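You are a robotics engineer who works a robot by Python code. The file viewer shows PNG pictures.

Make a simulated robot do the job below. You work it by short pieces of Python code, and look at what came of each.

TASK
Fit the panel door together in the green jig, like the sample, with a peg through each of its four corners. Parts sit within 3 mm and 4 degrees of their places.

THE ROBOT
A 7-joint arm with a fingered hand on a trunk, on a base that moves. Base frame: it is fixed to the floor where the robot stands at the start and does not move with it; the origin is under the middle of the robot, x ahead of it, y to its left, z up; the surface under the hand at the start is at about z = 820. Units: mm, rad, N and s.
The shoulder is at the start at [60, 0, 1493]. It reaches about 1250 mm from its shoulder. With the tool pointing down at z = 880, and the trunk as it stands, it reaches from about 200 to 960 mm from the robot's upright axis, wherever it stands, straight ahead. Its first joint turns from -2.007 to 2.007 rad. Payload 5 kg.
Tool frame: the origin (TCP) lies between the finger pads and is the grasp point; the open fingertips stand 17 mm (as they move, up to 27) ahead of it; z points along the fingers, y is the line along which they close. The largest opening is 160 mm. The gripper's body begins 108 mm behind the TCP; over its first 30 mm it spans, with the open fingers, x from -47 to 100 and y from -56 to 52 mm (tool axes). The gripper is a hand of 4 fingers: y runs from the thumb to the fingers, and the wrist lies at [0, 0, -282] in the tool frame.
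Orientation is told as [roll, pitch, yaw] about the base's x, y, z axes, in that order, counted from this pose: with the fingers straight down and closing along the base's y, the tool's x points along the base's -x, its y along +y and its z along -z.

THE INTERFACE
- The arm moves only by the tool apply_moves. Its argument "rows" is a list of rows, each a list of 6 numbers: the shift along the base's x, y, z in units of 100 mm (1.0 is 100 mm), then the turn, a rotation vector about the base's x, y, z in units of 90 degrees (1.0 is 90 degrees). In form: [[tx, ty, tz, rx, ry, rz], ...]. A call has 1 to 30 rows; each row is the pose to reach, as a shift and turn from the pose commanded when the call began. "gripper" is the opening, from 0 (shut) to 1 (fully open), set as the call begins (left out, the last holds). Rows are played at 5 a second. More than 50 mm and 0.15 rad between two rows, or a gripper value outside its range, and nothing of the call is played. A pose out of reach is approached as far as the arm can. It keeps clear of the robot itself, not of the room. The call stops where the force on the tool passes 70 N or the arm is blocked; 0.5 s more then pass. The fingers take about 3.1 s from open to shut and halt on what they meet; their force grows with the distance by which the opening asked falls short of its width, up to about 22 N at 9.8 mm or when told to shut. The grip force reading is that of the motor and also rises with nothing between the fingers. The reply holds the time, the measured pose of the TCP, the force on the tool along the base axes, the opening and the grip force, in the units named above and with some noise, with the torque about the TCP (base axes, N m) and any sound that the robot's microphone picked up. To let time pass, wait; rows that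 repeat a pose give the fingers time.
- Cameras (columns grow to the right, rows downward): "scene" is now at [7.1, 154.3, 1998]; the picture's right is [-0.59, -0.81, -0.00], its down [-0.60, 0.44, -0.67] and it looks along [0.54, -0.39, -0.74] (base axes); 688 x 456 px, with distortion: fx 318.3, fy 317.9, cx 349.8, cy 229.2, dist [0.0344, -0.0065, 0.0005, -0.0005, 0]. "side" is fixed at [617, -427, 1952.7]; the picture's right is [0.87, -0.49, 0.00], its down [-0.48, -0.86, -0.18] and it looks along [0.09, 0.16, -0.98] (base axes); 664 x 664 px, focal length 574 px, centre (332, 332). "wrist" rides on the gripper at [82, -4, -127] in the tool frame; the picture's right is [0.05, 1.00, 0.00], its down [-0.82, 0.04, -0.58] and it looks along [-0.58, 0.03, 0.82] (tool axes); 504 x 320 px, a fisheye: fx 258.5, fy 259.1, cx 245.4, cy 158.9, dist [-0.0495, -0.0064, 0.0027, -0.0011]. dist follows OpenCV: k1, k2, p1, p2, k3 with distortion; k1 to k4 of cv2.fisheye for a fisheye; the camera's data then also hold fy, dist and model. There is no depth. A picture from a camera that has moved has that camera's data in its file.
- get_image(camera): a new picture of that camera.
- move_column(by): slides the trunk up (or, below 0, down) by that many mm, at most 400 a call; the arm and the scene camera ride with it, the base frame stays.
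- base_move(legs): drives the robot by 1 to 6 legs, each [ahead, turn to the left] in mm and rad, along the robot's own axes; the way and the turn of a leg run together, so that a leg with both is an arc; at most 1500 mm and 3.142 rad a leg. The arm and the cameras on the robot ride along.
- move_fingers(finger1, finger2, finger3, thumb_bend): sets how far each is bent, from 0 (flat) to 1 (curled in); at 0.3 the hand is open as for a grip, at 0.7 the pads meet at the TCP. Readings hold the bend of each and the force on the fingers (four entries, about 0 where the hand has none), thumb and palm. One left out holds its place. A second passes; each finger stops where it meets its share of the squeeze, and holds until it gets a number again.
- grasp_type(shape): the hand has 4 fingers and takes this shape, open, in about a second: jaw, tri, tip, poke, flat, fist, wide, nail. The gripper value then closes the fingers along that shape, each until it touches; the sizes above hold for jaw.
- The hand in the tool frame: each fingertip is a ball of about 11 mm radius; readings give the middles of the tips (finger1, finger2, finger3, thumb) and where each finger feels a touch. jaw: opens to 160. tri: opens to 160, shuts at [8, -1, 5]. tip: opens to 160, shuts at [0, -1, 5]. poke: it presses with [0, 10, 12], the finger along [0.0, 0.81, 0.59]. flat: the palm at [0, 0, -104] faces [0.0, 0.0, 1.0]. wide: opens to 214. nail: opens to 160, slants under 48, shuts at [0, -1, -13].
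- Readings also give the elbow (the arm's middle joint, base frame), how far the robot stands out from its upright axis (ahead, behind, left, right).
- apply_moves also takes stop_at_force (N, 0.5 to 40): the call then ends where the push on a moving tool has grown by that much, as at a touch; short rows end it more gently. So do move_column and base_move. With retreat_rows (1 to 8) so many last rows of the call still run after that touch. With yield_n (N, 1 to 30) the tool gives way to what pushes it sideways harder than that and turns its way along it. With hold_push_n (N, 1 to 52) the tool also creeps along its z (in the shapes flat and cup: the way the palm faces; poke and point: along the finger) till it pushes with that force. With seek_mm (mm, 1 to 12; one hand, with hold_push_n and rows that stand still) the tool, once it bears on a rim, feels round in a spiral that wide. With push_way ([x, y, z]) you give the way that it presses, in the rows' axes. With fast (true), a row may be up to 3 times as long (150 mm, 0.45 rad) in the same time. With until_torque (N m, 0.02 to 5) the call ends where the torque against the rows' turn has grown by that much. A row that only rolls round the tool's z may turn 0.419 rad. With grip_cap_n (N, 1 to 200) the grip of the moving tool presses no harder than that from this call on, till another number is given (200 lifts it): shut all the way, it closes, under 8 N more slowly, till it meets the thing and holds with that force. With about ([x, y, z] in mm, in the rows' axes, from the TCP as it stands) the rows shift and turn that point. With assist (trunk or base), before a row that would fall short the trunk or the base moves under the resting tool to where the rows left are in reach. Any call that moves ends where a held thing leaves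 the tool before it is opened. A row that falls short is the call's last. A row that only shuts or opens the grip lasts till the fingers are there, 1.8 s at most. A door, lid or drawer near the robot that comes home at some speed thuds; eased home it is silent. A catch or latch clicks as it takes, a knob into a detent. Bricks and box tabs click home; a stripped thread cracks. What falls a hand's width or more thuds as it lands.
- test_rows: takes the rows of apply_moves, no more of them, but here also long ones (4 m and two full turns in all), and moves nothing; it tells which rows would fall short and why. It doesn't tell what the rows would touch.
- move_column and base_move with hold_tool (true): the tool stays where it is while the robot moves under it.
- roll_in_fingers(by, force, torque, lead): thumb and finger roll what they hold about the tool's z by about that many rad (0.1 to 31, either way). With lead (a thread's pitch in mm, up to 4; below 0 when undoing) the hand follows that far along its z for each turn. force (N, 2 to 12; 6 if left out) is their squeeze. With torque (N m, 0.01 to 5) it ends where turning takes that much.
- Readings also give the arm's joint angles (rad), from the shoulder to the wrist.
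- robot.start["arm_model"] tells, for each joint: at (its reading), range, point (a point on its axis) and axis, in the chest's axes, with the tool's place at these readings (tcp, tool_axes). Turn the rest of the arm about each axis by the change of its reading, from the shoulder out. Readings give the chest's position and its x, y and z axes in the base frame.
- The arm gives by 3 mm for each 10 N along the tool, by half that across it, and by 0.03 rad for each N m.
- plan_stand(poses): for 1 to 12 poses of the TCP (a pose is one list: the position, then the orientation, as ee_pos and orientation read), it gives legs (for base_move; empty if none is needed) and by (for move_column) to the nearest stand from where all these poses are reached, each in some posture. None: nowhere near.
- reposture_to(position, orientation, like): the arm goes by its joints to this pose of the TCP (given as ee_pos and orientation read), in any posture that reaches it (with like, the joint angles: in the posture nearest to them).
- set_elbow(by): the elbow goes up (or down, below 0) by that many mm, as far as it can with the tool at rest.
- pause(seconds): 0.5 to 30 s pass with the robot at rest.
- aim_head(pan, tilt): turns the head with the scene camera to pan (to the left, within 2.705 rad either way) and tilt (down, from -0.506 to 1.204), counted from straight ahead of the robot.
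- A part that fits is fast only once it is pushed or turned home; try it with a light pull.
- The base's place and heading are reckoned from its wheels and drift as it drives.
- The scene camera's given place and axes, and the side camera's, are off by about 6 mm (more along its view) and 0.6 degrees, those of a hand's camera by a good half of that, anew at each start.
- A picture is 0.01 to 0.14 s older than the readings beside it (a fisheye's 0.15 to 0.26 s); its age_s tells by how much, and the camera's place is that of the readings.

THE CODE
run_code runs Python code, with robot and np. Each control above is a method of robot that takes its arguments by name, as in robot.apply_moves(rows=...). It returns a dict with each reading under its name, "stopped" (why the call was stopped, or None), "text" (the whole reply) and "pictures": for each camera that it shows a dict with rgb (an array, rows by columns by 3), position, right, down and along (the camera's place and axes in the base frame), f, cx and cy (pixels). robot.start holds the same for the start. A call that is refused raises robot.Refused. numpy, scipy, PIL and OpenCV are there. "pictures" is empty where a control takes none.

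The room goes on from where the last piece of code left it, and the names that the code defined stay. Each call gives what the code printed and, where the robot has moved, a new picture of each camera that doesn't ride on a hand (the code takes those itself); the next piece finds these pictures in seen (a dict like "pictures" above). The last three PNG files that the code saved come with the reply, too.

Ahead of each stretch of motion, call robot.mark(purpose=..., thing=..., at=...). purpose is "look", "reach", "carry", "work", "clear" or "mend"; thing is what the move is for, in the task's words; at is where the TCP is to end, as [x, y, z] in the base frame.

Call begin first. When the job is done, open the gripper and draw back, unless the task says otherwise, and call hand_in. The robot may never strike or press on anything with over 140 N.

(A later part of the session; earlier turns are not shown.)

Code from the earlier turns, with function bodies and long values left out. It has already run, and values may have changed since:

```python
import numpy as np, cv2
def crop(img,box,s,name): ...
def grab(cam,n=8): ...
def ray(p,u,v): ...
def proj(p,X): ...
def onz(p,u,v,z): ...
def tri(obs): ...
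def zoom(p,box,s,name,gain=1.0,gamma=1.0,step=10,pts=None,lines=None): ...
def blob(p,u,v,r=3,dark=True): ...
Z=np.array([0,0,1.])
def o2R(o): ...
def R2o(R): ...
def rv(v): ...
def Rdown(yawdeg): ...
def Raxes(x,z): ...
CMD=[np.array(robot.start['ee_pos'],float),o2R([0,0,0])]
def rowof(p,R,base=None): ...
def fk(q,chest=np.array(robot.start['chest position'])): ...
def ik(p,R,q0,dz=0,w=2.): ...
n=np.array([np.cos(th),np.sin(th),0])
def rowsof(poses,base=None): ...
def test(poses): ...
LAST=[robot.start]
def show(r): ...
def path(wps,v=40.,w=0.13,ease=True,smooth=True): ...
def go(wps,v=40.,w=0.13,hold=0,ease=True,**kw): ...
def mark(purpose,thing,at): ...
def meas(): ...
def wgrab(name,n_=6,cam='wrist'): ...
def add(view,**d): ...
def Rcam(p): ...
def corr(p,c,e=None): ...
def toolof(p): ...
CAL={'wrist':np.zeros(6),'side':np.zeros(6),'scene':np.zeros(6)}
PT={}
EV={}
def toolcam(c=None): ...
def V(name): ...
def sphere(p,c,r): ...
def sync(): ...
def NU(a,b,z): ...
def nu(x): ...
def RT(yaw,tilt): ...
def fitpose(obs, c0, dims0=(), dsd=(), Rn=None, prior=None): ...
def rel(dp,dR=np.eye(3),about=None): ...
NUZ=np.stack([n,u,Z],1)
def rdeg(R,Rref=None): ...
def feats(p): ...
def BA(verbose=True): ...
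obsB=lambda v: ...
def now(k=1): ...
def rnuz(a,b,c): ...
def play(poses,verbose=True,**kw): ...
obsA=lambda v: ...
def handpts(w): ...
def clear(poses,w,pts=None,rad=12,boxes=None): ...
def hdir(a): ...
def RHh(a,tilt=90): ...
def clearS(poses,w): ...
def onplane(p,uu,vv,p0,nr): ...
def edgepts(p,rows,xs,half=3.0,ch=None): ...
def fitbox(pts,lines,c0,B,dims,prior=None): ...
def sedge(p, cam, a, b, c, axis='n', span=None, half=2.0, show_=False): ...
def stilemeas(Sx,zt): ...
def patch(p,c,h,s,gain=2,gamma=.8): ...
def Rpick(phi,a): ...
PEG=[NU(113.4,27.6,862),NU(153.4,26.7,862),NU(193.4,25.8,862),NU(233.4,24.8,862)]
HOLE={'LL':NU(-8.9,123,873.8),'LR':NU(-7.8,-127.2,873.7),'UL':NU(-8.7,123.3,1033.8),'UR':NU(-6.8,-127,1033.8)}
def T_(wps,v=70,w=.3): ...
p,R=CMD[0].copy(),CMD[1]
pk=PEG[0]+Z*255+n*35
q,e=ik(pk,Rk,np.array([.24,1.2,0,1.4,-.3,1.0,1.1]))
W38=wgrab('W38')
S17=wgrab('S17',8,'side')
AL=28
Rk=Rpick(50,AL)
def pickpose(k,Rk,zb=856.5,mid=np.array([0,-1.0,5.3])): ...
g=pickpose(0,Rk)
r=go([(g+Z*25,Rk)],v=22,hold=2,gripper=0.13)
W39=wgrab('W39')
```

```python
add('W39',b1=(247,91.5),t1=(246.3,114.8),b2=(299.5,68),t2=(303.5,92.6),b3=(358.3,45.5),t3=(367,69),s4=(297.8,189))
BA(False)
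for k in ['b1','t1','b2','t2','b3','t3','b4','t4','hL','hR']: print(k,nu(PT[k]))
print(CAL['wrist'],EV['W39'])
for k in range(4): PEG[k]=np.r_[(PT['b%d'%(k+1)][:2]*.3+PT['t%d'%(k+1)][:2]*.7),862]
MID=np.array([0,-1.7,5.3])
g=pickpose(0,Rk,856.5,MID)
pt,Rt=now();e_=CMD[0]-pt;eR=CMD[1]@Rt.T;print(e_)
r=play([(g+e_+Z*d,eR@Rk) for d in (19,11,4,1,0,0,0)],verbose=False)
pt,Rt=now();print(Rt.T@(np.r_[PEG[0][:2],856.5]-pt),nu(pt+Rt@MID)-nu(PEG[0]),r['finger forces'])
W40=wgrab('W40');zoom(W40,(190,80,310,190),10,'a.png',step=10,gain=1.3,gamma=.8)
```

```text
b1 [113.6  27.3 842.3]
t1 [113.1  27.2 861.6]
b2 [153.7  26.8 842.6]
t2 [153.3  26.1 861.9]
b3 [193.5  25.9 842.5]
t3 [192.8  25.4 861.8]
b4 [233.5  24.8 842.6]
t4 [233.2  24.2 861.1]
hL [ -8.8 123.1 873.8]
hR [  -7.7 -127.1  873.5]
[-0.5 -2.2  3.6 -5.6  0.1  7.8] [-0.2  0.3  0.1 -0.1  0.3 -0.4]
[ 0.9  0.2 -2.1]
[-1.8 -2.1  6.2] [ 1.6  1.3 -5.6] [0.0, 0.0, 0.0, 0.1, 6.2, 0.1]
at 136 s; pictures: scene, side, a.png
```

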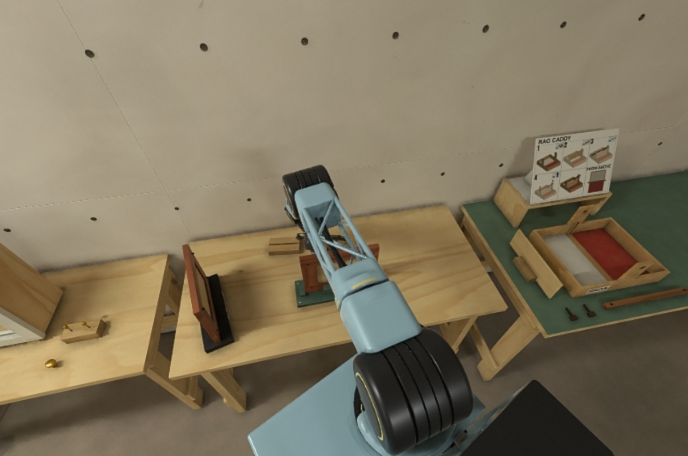

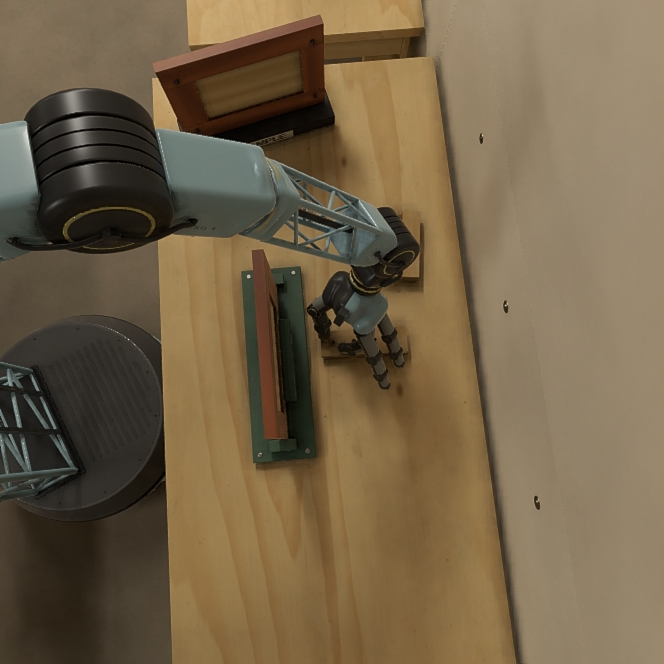

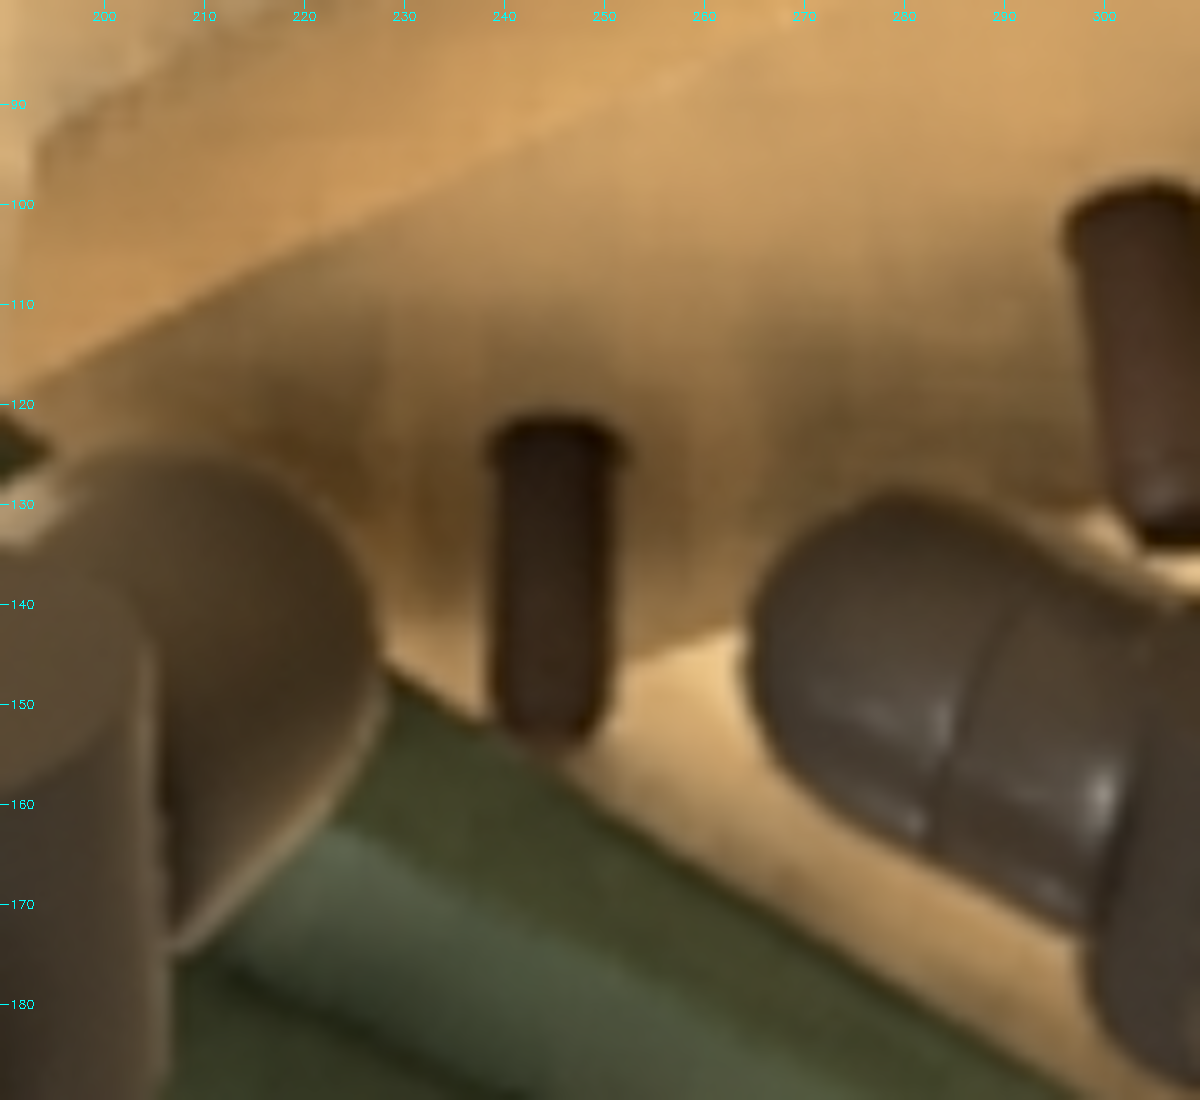

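```python
show(LAST[0]);print(LAST[0]['fingertips'],nu(CMD[0]-e_+Rk@MID)-nu(PEG[0]))
r=play([(CMD[0]+Z*2.0-hdir(50)*.8,CMD[1])]*3)
pt,Rt=now();print(Rt.T@(np.r_[PEG[0][:2],856.5]-pt),nu(pt+Rt@MID)-nu(PEG[0]),r['fingertips'])
```

```text
t 136.2 stop None pos [716.7, -263.8, 862.1] ori [0.001, -0.486, -2.684] F [-0.4, 2.0, 6.5] T [0.15, 0.14, 0.01] w 21.3 gf 0.0
  q [0.229, 1.538, -0.058, 0.993, -0.293, 1.012, 1.077] ff [0.0, 0.0, 0.0, 0.1, 6.2, 0.1] chest [1.2, 0.1, 1488.8]
   ['mean force: [-1.03, 0.49, 6.02]', 'touch: [-, -, -, [7.5, -25.8, 19.4]]', "joints allow a turn about the tool's z of: [2.269, -4.363]"]
[[30.6, 125.1, -15.7], [-0.1, 19.9, 5.6], [-30.0, 123.7, -14.6], [-0.3, -23.0, 3.7]] [ 0.   0.  -5.5]
t 136.9 stop None pos [716.1, -263.6, 862.1] ori [-0.001, -0.484, -2.684] F [-0.7, 1.3, 0.9] T [0.07, 0.01, -0.01] w 21.2 gf 0.1
  q [0.23, 1.534, -0.058, 0.998, -0.293, 1.011, 1.077] ff [0.1, 0.0, 0.1, 0.1, 1.7, 0.0] chest [1.7, -0.0, 1488.6]
   ['mean force: [0.6, 0.32, 1.37]', 'touch: [-, -, -, [8.5, -26.2, 19.4]]', "joints allow a turn about the tool's z of: [2.269, -4.363]"]
[ 0.5 -2.1  6.1] [ 0.3 -0.3 -4.5] [[30.6, 125.1, -15.7], [-0.1, 19.9, 5.6], [-30.0, 123.7, -14.6], [-0.3, -23.0, 3.7]]
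at 137 s; pictures: scene, side
```

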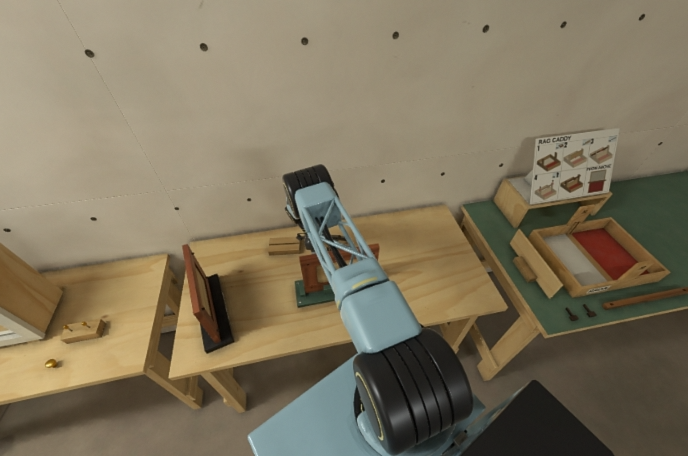

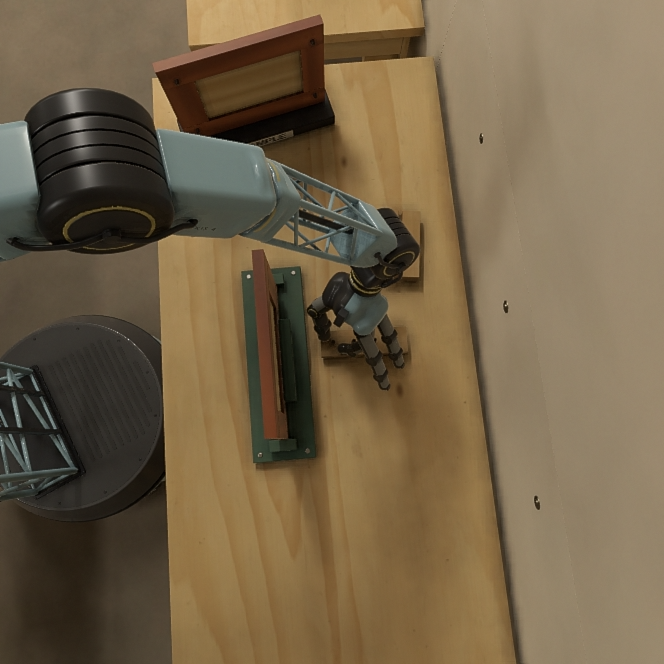

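```python
r=play([(CMD[0],CMD[1])]*6,gripper=0.0,grip_cap_n=10)
print(r['fingertips'])
pt,Rt=now();print('peg top in hand',Rt.T@(PEG[0]-pt))
W41=wgrab('W41');zoom(W41,(190,80,310,190),10,'a.png',step=10,gain=1.5,gamma=.75)
```

```text
t 139.2 stop None pos [716.3, -263.5, 862.0] ori [0.001, -0.484, -2.684] F [0.2, 0.2, 1.8] T [0.04, 0.02, 0.0] w 5.0 gf 5.6
  q [0.23, 1.536, -0.059, 0.997, -0.293, 1.011, 1.077] ff [0.0, 4.1, 0.0, 0.0, 6.5, 0.0] chest [1.6, -0.0, 1488.7]
   ['mean force: [-0.17, 0.23, 1.82]', 'touch: [-, [0.1, 4.4, 6.1], -, [3.0, -8.7, 10.9]]', "joints allow a turn about the tool's z of: [2.269, -4.363]"]
[[30.1, 99.3, 2.4], [0.0, 12.3, 5.9], [-30.2, 101.1, 2.7], [0.0, -14.6, 3.4]]
peg top in hand [-2.4 -2.1  1.2]
at 139 s; pictures: scene, side, a.png
```

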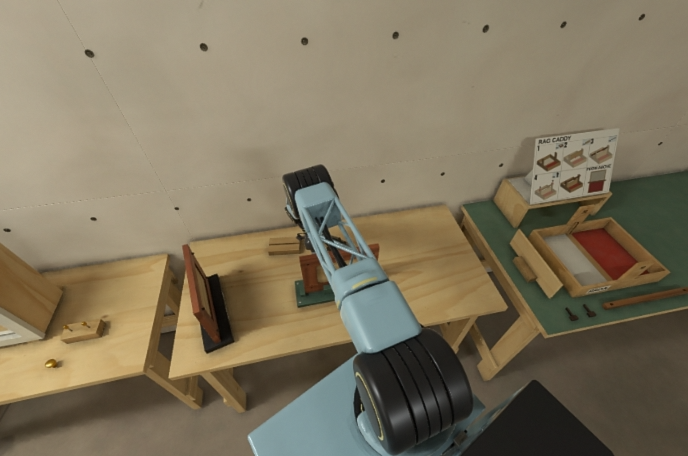

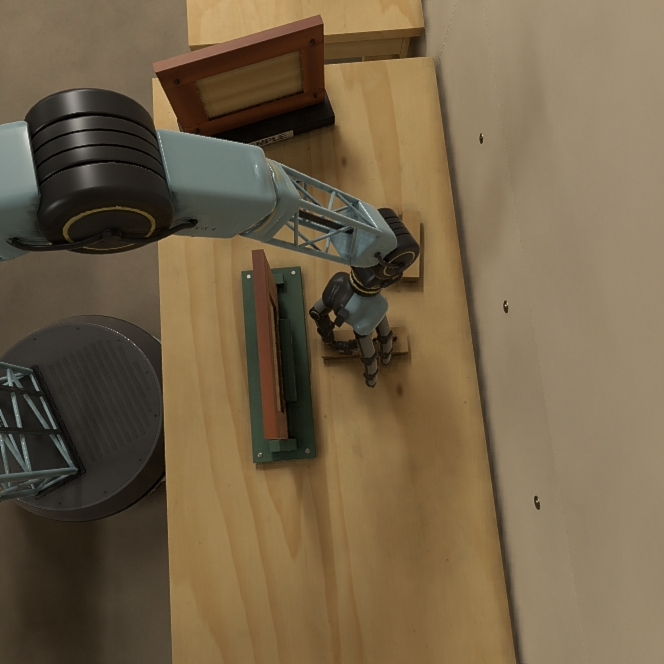

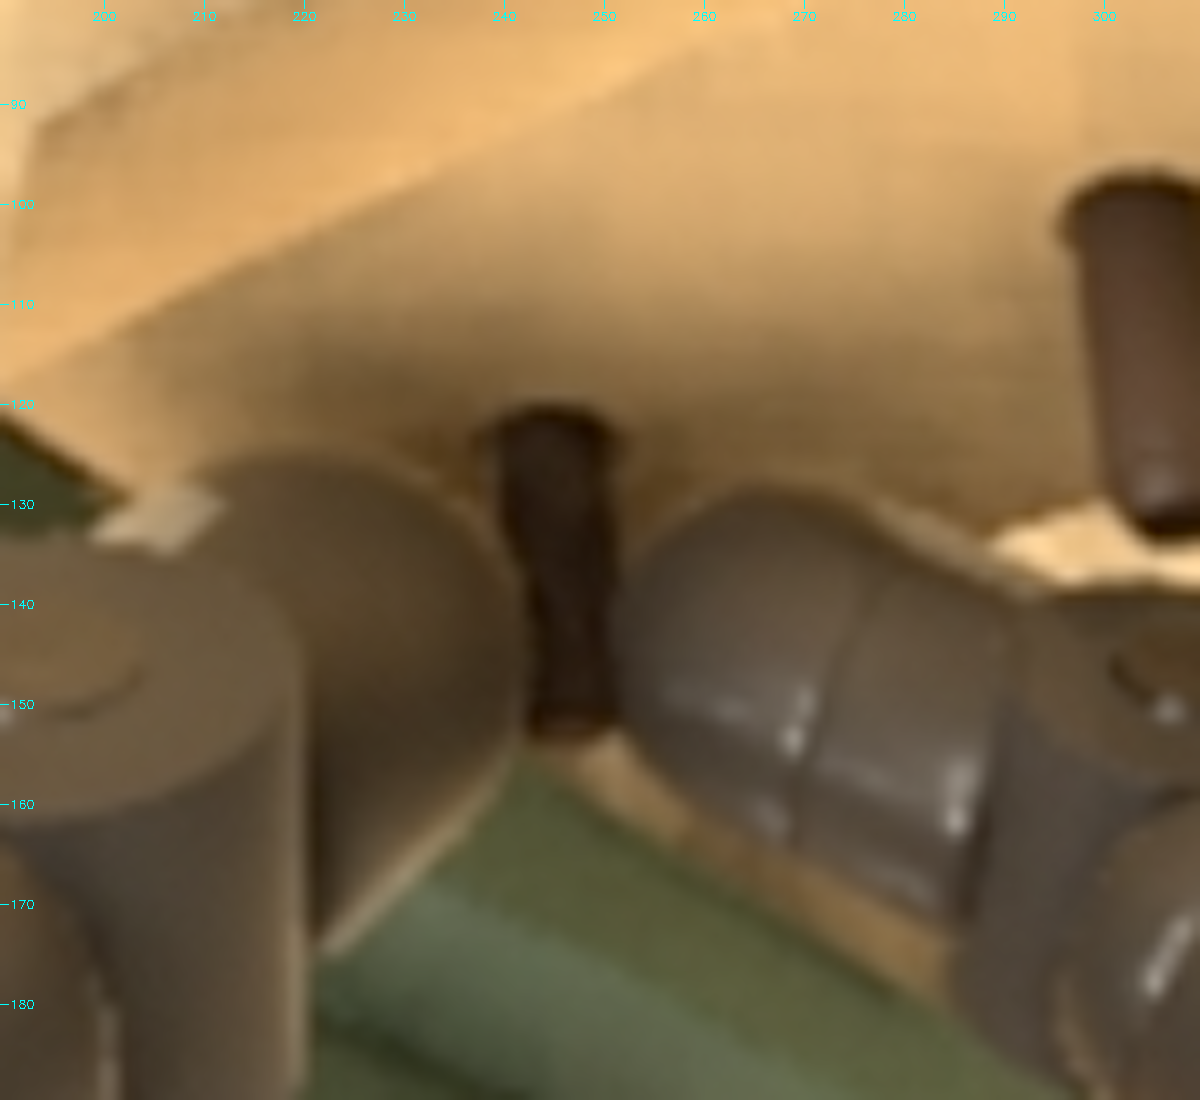

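```python
print(LAST[0]['bend'])
r=robot.move_fingers(finger1=0.0,finger3=0.0);LAST[0]=r;show(r);print(r['fingertips'],r['bend'])
W42=wgrab('W42');zoom(W42,(190,80,310,190),10,'a.png',step=10,gain=1.5,gamma=.75)
```

```text
[0.23, 0.69, 0.22, 0.68]
t 140.2 stop None pos [716.3, -263.4, 862.1] ori [0.001, -0.484, -2.684] F [-0.1, 0.4, 2.3] T [0.02, -0.02, -0.01] w 117.0 gf 5.8
  q [0.23, 1.534, -0.059, 0.997, -0.293, 1.011, 1.077] ff [0.0, 4.8, 0.1, 0.1, 7.3, 0.0] chest [1.5, -0.0, 1488.7]
   ['mean force: [0.19, -0.05, 2.27]', 'touch: [-, [0.2, 3.4, 5.5], -, [3.2, -8.8, 8.6]]']
[[30.5, 113.1, -6.6], [0.0, 12.3, 5.9], [-29.8, 114.9, -5.9], [0.0, -14.6, 3.4]] [0.12, 0.69, 0.11, 0.69]
at 140 s; pictures: scene, side, a.png
```

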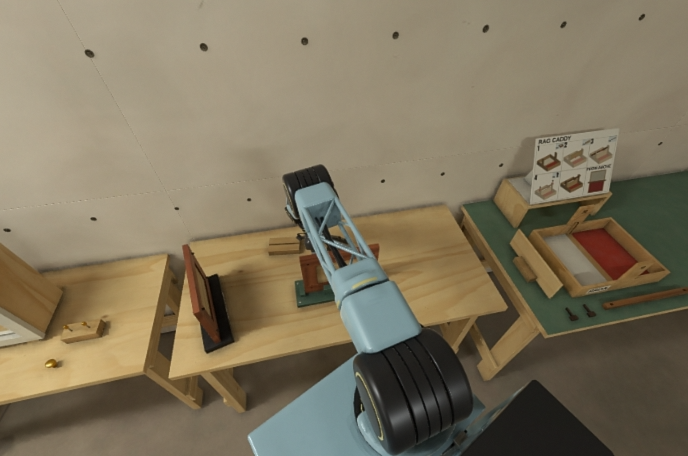

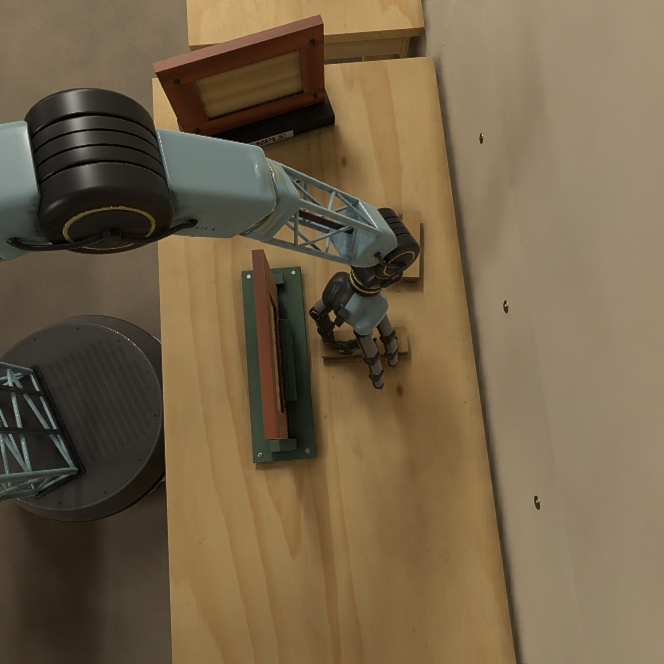

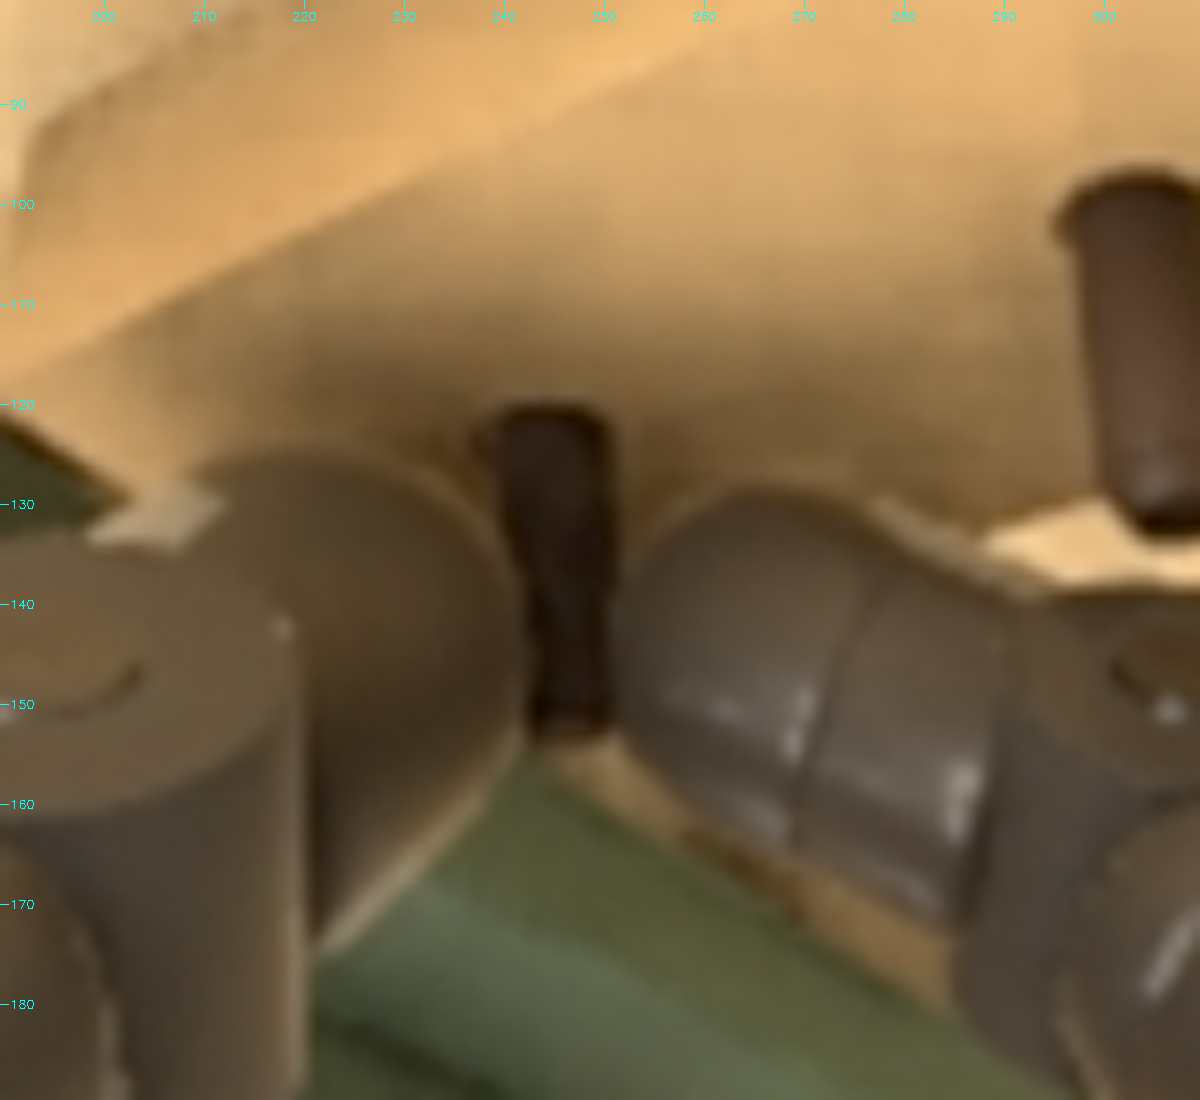

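```python
mark('carry','peg',HOLE['LR']-n*20)
p,R=CMD[0].copy(),CMD[1]
r=play([(p+Z*d,R) for d in (2,6,11,17,24,30,30,30)]);print(r['fingertips'],r['bend'])
W43=wgrab('W43');zoom(W43,(190,70,310,180),10,'a.png',step=10,gain=1.5,gamma=.75)
S18=wgrab('S18',8,'side');zoom(S18,(305,310,375,370),14,'b.png',step=10,gain=1.7,gamma=.8)
```

```text
t 141.9 stop None pos [714.7, -263.9, 891.2] ori [0.003, -0.484, -2.684] F [-0.7, -0.9, 0.2] T [-0.01, 0.04, 0.01] w 119.2 gf 4.5
  q [0.237, 1.473, -0.044, 1.061, -0.316, 1.007, 1.087] ff [0.0, 4.2, 0.0, 0.0, 4.3, 0.1] chest [1.6, -0.1, 1489.1]
   ['mean force: [-0.43, 0.26, 0.0]', 'touch: [-, [0.1, 4.4, 5.9], -, [0.5, -4.0, 5.2]]', "joints allow a turn about the tool's z of: [2.443, -4.363]"]
[[30.2, 115.7, -7.9], [0.0, 12.3, 5.9], [-29.8, 116.9, -8.0], [0.0, -14.6, 3.4]] [0.1, 0.69, 0.09, 0.69]
at 142 s; pictures: scene, side, a.png, b.png
```

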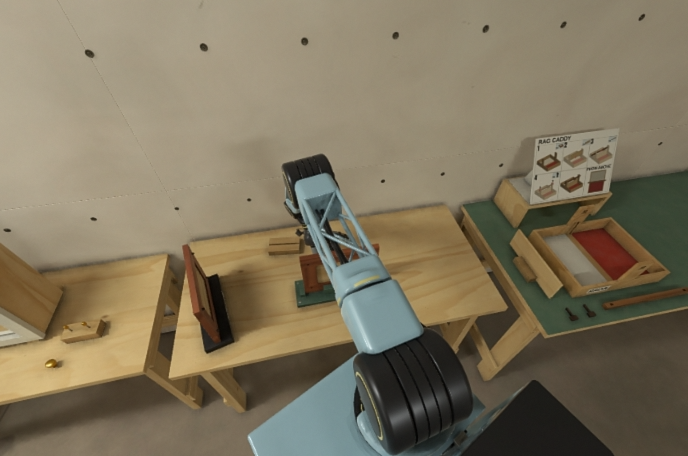

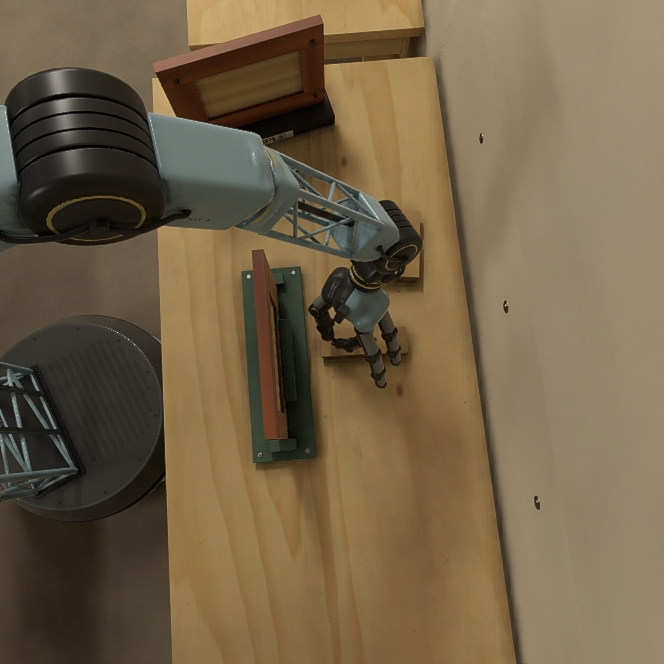

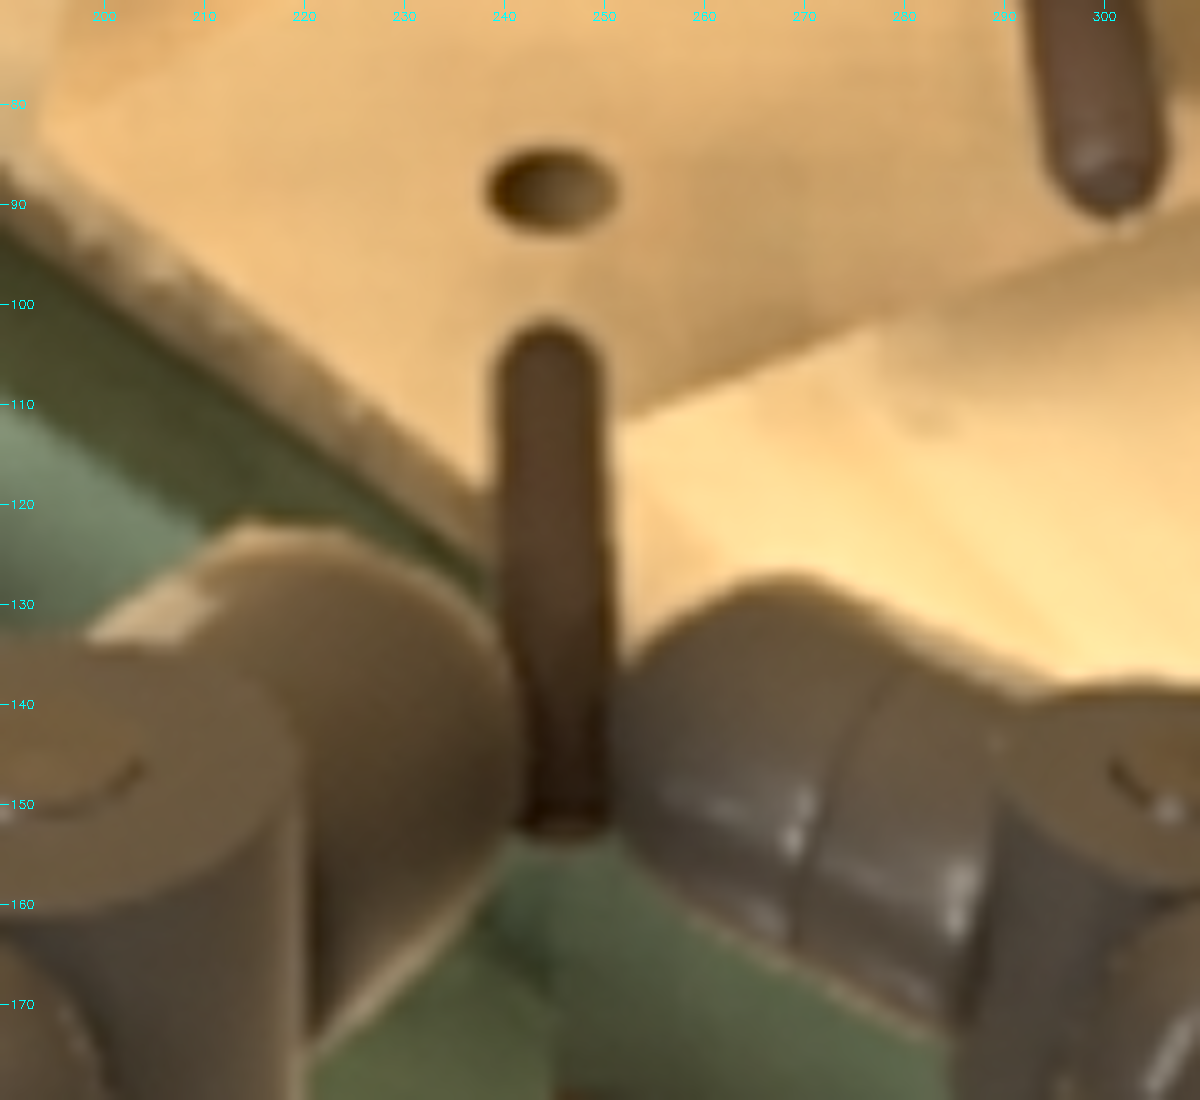

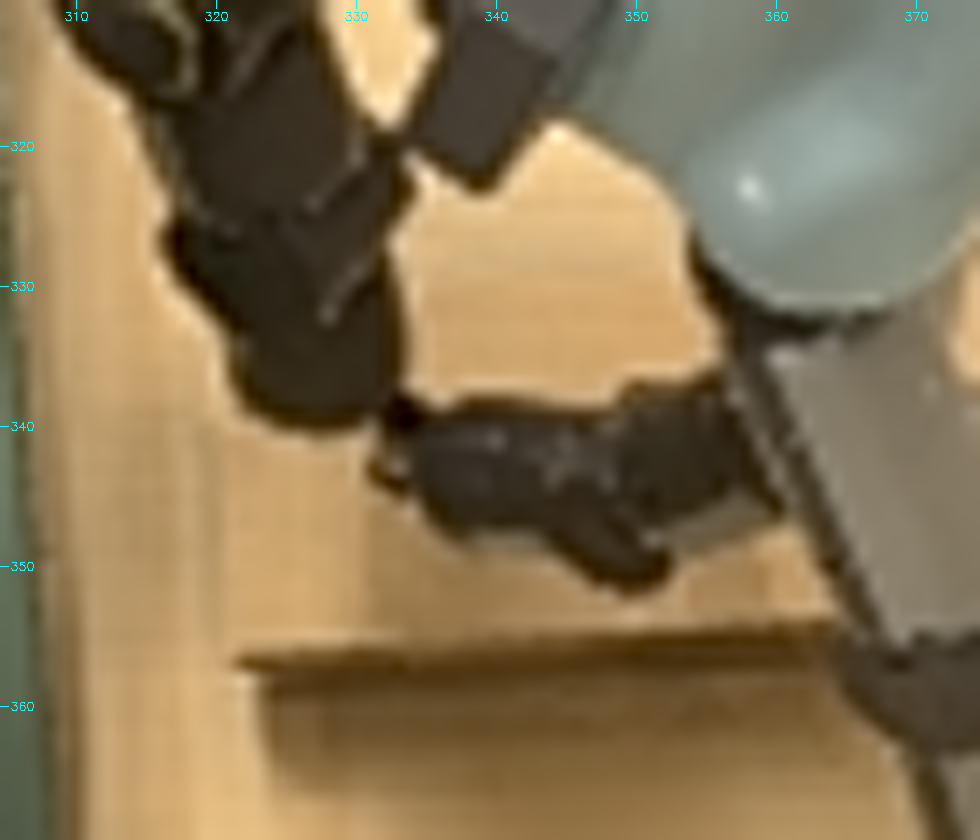

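```python
tc=toolcam()
def rayT(uv): return ray(tc,*uv)
def closest(o,d,p0,a):
    M=np.stack([d,-a],1);s=np.linalg.lstsq(M,p0-o,rcond=None)[0];return o+d*s[0],s[1]
pt,Rt=toolof(W41);ax0=Rt.T@-Z;top0=Rt.T@(PEG[0]-pt)
def peginhand(uvtip,uvrear,ax0,grip=np.array([0,0,5.5])):
    tip,s1=closest(*rayT(uvtip),grip,ax0);rear,s2=closest(*rayT(uvrear),grip,ax0)
    a=(tip-rear)/np.linalg.norm(tip-rear);print('tip',tip,'rear',rear,'len %.1f'%np.linalg.norm(tip-rear),'axis',np.round(a,3).tolist());return tip,rear,a
tipT,rearT,axT=peginhand((244.3,102.8),(245.6,152.8),ax0)
def Rins(axT,dirn=n):
    # tool orientation that lays the peg along dirn with the closing line level
    y=np.array([0,1.,0]);y=y-axT*(y@axT);y/=np.linalg.norm(y);A=np.stack([axT,y,np.cross(axT,y)],1)
    yy=np.cross(dirn,Z);yy/=np.linalg.norm(yy);B=np.stack([dirn,yy,np.cross(dirn,yy)],1);return B@A.T
RI=Rins(axT);print(rdeg(RI,RT(-204,62)))
H=HOLE['LR'];pre=H-n*10-RI@tipT
p,R=CMD[0].copy(),CMD[1]
wps=[(NU(112,10,1040),Rpick(38,22)),(NU(70,-50,1135),Rpick(16,5)),(NU(-40,-110,1135),RT(-204,25)),(NU(-85,-127,1040),RT(-204,48)),(pre-n*25+Z*45,RI),(pre-n*4+Z*4,RI),(pre,RI)]
def tippts(open_=7):
    P=list(handpts(open_)[[i for i in range(len(handpts(open_))) if not (i<12 or 24<=i<36)]])
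    for x in (30,-30): P+=[np.array([x,116,-8.])+(np.array([x,45,-110.])-[x,116,-8.])*t for t in np.linspace(0,1,8)]
    return np.array(P)
BOX={'door':((-9,12),(-150,151),(838,1069)),'plate':((-60,62),(-190,190),(820,839)),'table':((-228,392),(-700,645),(700,820)),'sideblk':((-31,33),(-78,78),(839,868)),'endL':((-25,27),(151,171),(839,858)),'endR':((-25,27),(-171,-150),(839,858)),'pegblk':((88,260),(0,53),(820,842))}
ps=path(wps,v=36,w=.12);ps+=[ps[-1]]*2
clear(ps,7,tippts(),13);clear([(pre+n*22,RI)],7,tippts(),13);test(ps[::2]+[(pre+n*22,RI)])
```

```text
tip [15.  -1.4 33.9] rear [-2.3  0.1  1.1] len 37.1 axis [0.466, -0.04, 0.884]
[-0.0, -0.18, -2.29]
{'door': (28.1, 22), 'plate': (21.5, 24), 'table': (20.5, 24), 'sideblk': (26.6, 22), 'endL': (119.9, 0), 'endR': (17.3, 22), 'pegblk': (48.0, 0)}
{'door': (6.1, 0), 'plate': (21.5, 0), 'table': (20.5, 0), 'sideblk': (19.6, 0), 'endL': (209.8, 0), 'endR': (4.3, 0), 'pegblk': (151.8, 0)}
every row is in reach
at 142 s; pictures: scene, side
```

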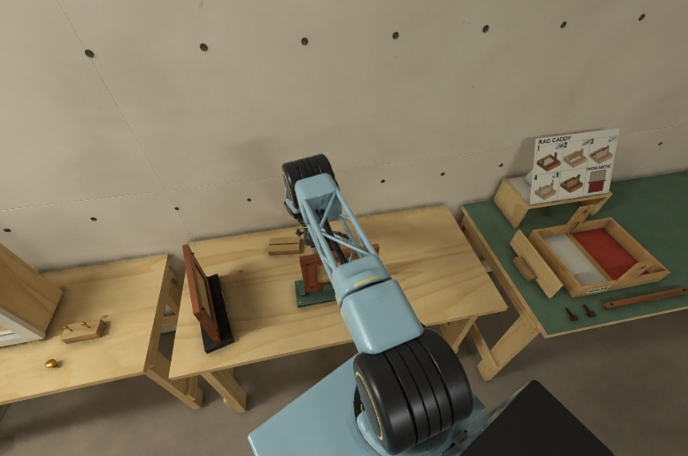

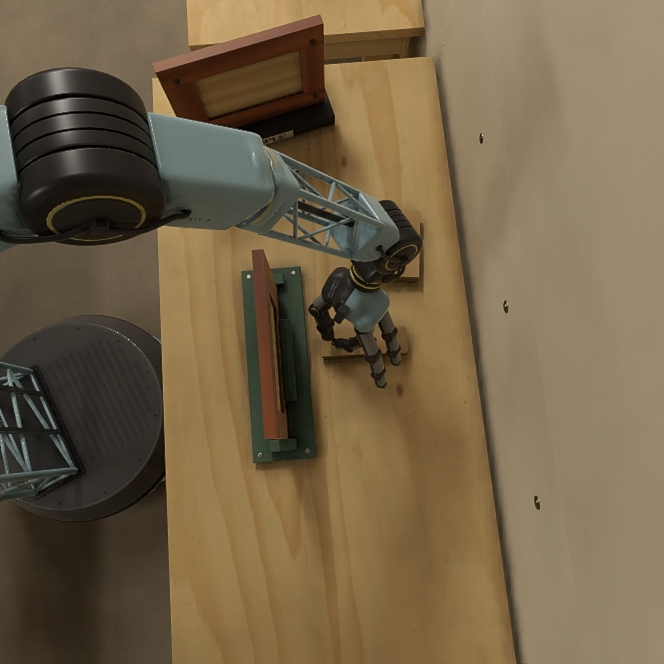

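```python
r=play(ps);print(r['fingertips'],r['elbow'])
W44=wgrab('W44');zoom(W44,(0,0,504,320),3,'a.png',step=20,gain=1.2,gamma=.9);zoom(W44,(205,60,295,170),11,'b.png',step=10,gain=1.8,gamma=.75)
S19=wgrab('S19',12,'side');zoom(S19,(225,395,295,455),14,'c.png',step=10,gain=1.7,gamma=.8)
```

```text
t 147.1 stop None pos [494.1, -335.4, 878.5] ori [-0.001, 1.09, 2.688] F [-0.8, -0.1, 0.8] T [0.0, -0.02, -0.02] w 130.6 gf 4.3
  q [1.042, 1.621, 0.145, 2.051, -0.442, -1.487, 1.171] ff [0.0, 4.0, 0.0, 0.1, 4.0, 0.0] chest [-0.1, 0.6, 1490.1]
   ['mean force: [0.12, -0.07, -0.65]', 'touch: [-, [0.0, 4.1, 5.5], -, [0.7, -3.8, 5.4]]', "joints allow a turn about the tool's z of: [2.094, -3.491]"]
[[29.7, 125.8, -16.0], [0.0, 12.3, 5.9], [-30.5, 126.4, -16.2], [0.0, -14.6, 3.4]] [314.9, -423.7, 1421.5]
at 147 s; pictures: scene, side, a.png, b.png, c.png
```

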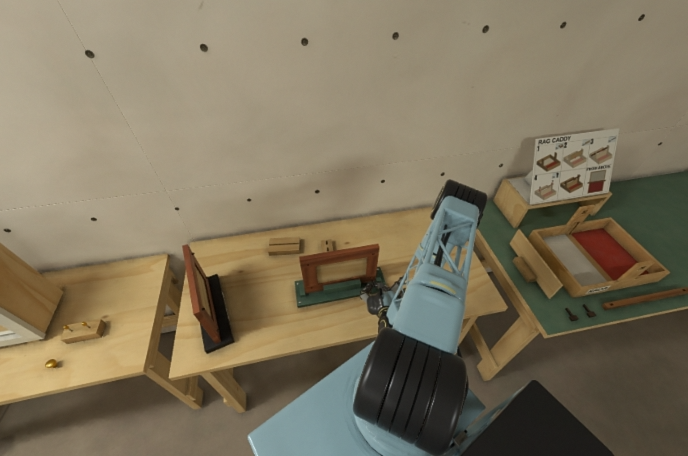

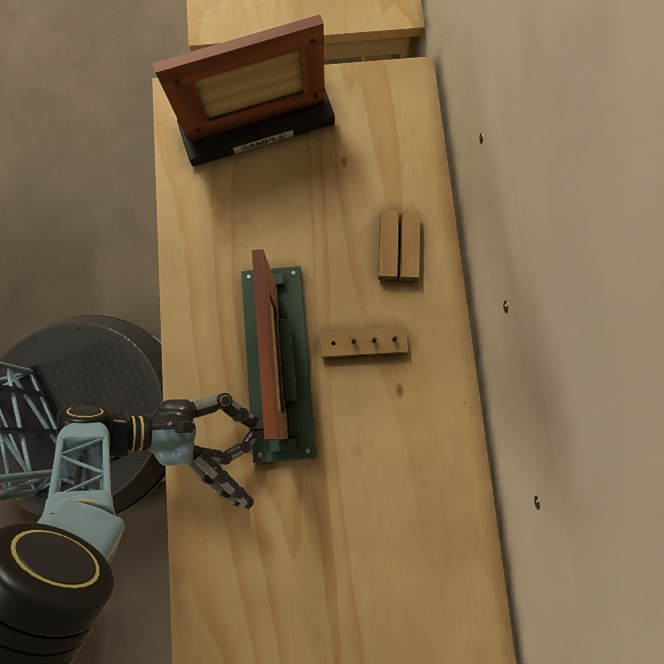

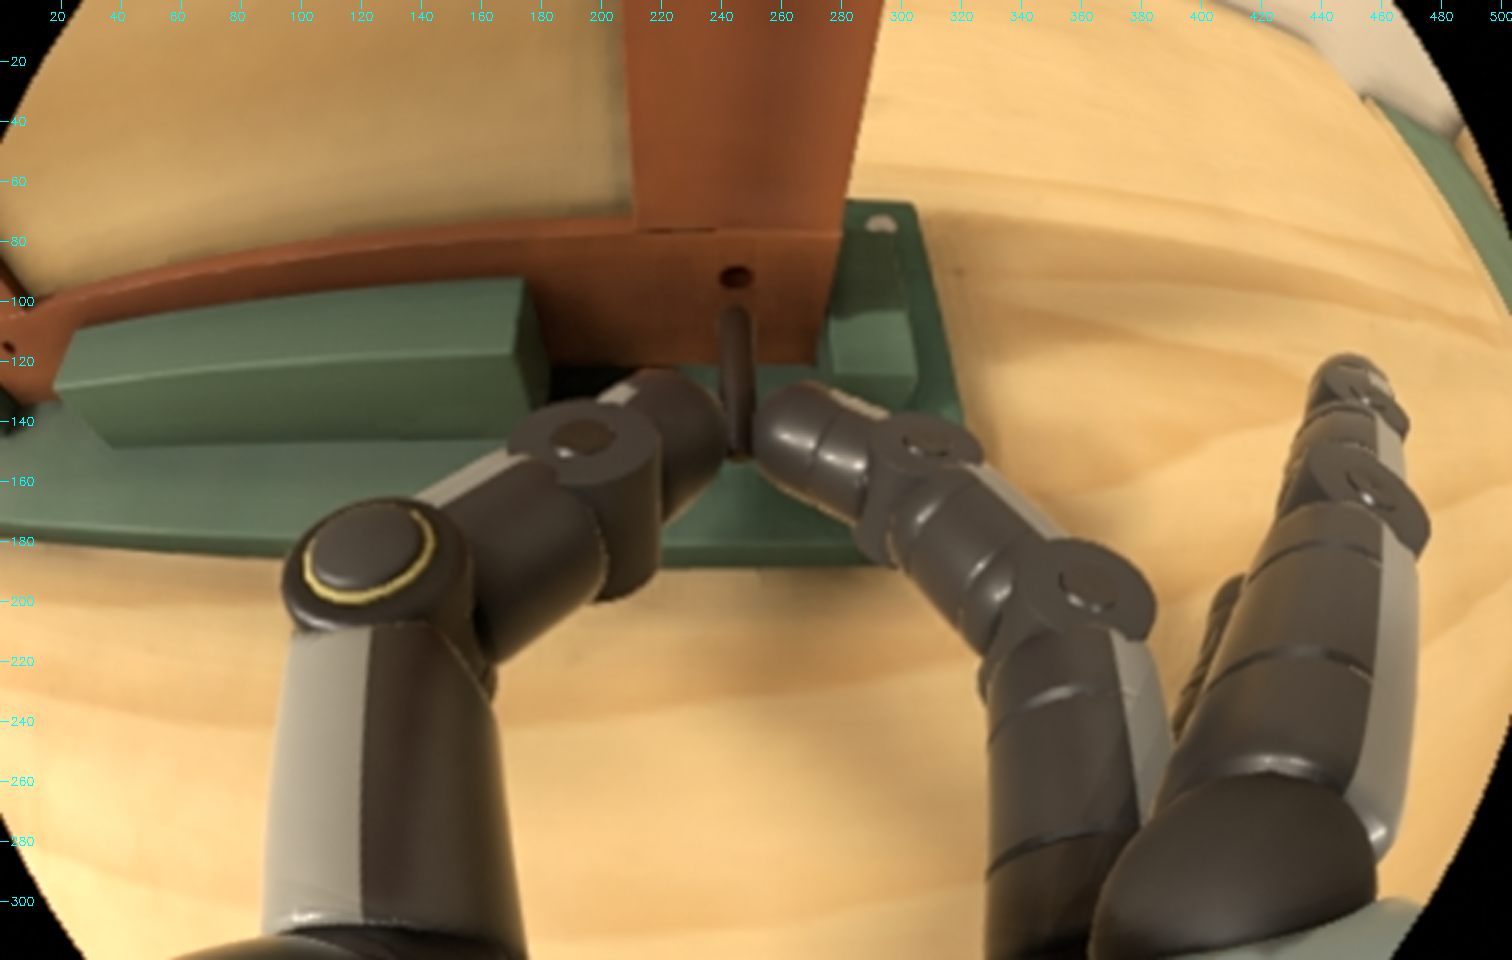

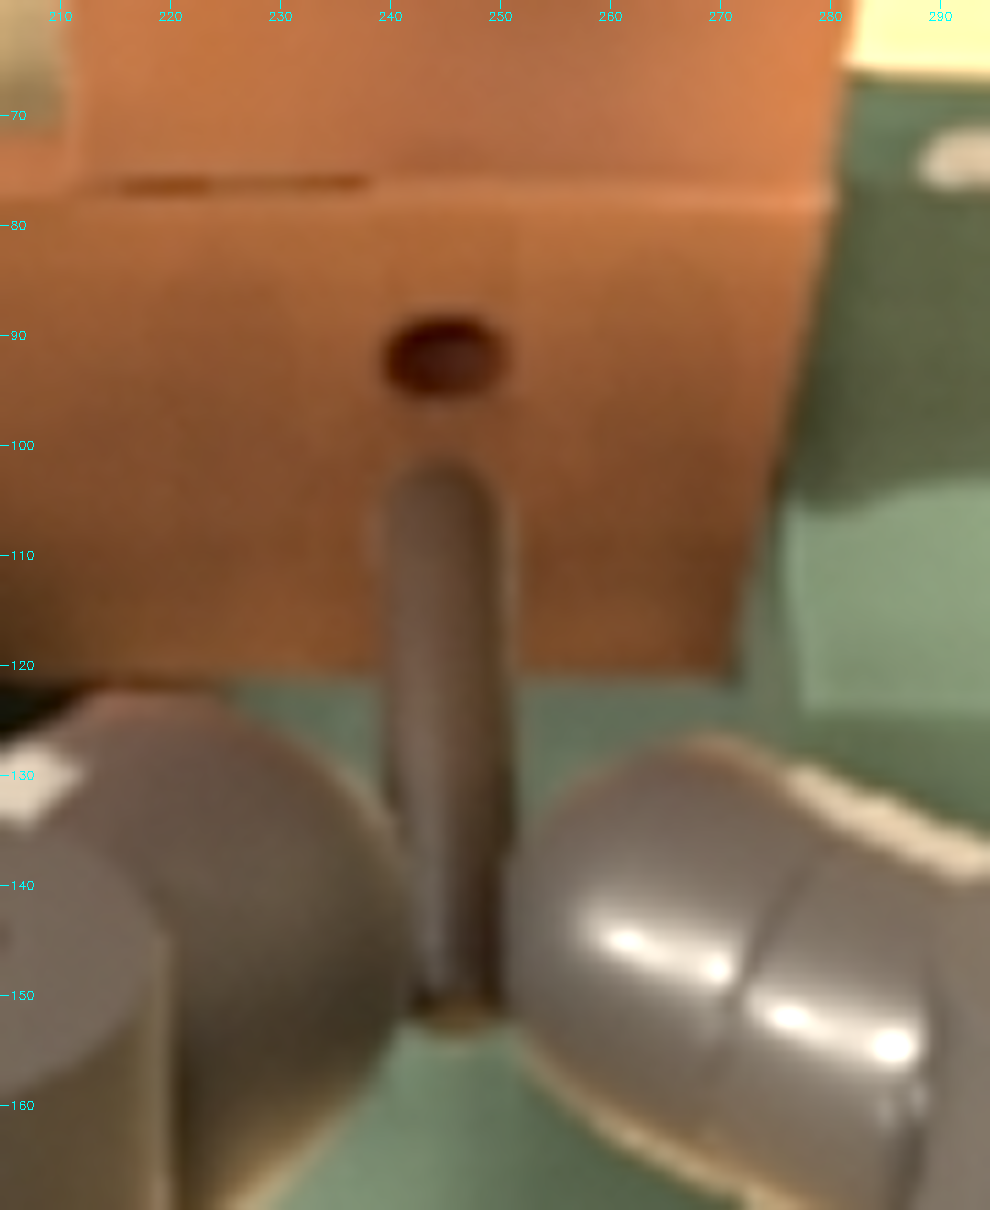

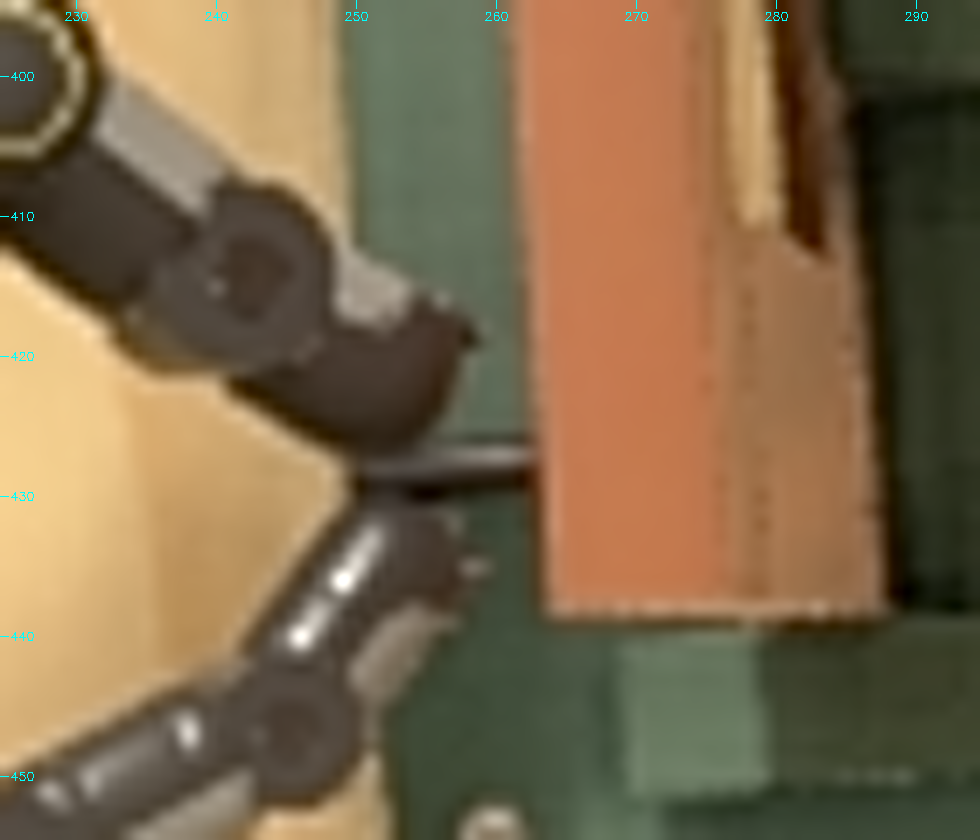

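```python
add('W44',hR=(245,92),s4=blob(W44,293,74.3,6,False),hL=blob(W44,3.3,115.3,2))
BA(False);w=V('W44');print(nu(PT['hR']),nu(PT['hL']),EV['W44'])
Hh=onplane(w,245,92,NU(-7.7,0,0),n);print('hole',nu(Hh))
tc=toolcam();tipT,rearT,axT=peginhand((244.5,102.8),(245.6,152.6),ax0)
pt,Rt=toolof(W44);print('tip',nu(pt+Rt@tipT),'rear',nu(pt+Rt@rearT),'axis',np.round((Rt@axT)@NUZ,3).tolist())
```

```text
[  -7.7 -127.1  873.5] [ -8.9 123.1 873.8] [ 0.1 -0.1  0.   0.1 -0.1 -0.4]
hole [  -7.7 -127.   873.4]
tip [15.  -1.3 33.9] rear [-2.2  0.1  1.3] len 36.9 axis [0.466, -0.036, 0.884]
tip [ -18.3 -126.4  874.4] rear [ -55.2 -126.4  874.2] axis [1.0, 0.001, 0.005]
at 147 s; pictures: none, as the robot has not moved
```

```python
def feed(Hh,depth=14.5,force=2.5):
    pt,Rt=now();d=Hh-(pt+Rt@tipT);gap=d@n;lat=d-n*gap
    p,R=CMD[0].copy(),CMD[1]
    ds=[gap*.35,gap-4,gap-2,gap,gap+2,gap+4,gap+6.5,gap+9,gap+12,gap+depth,gap+depth]
    r=play([(p+lat+n*x,R) for x in ds],stop_at_force=force)
    pt,Rt=now();print('tip-hole',((pt+Rt@tipT)-Hh)@NUZ);return r
mark('work','peg',Hh+n*14.5-Rt@tipT)
r=feed(Hh)
W45=wgrab('W45');zoom(W45,(205,60,295,170),11,'b.png',step=10,gain=1.8,gamma=.75)
```

```text
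t 149.7 stop None pos [517.7, -346.4, 875.1] ori [0.002, 1.087, 2.69] F [0.4, 0.6, -1.1] T [0.0, 0.01, 0.01] w 130.6 gf 4.0
  q [1.03, 1.607, 0.166, 2.014, -0.419, -1.435, 1.182] ff [0.0, 4.0, 0.1, 0.0, 4.1, 0.1] chest [0.1, 0.6, 1490.1]
   ['touch: [-, [0.4, 3.8, 6.0], -, [0.0, -3.9, 4.9]]', "joints allow a turn about the tool's z of: [2.094, -3.491]"]
tip-hole [16.  -0.2 -0.8]
at 150 s; pictures: scene, side, b.png
```

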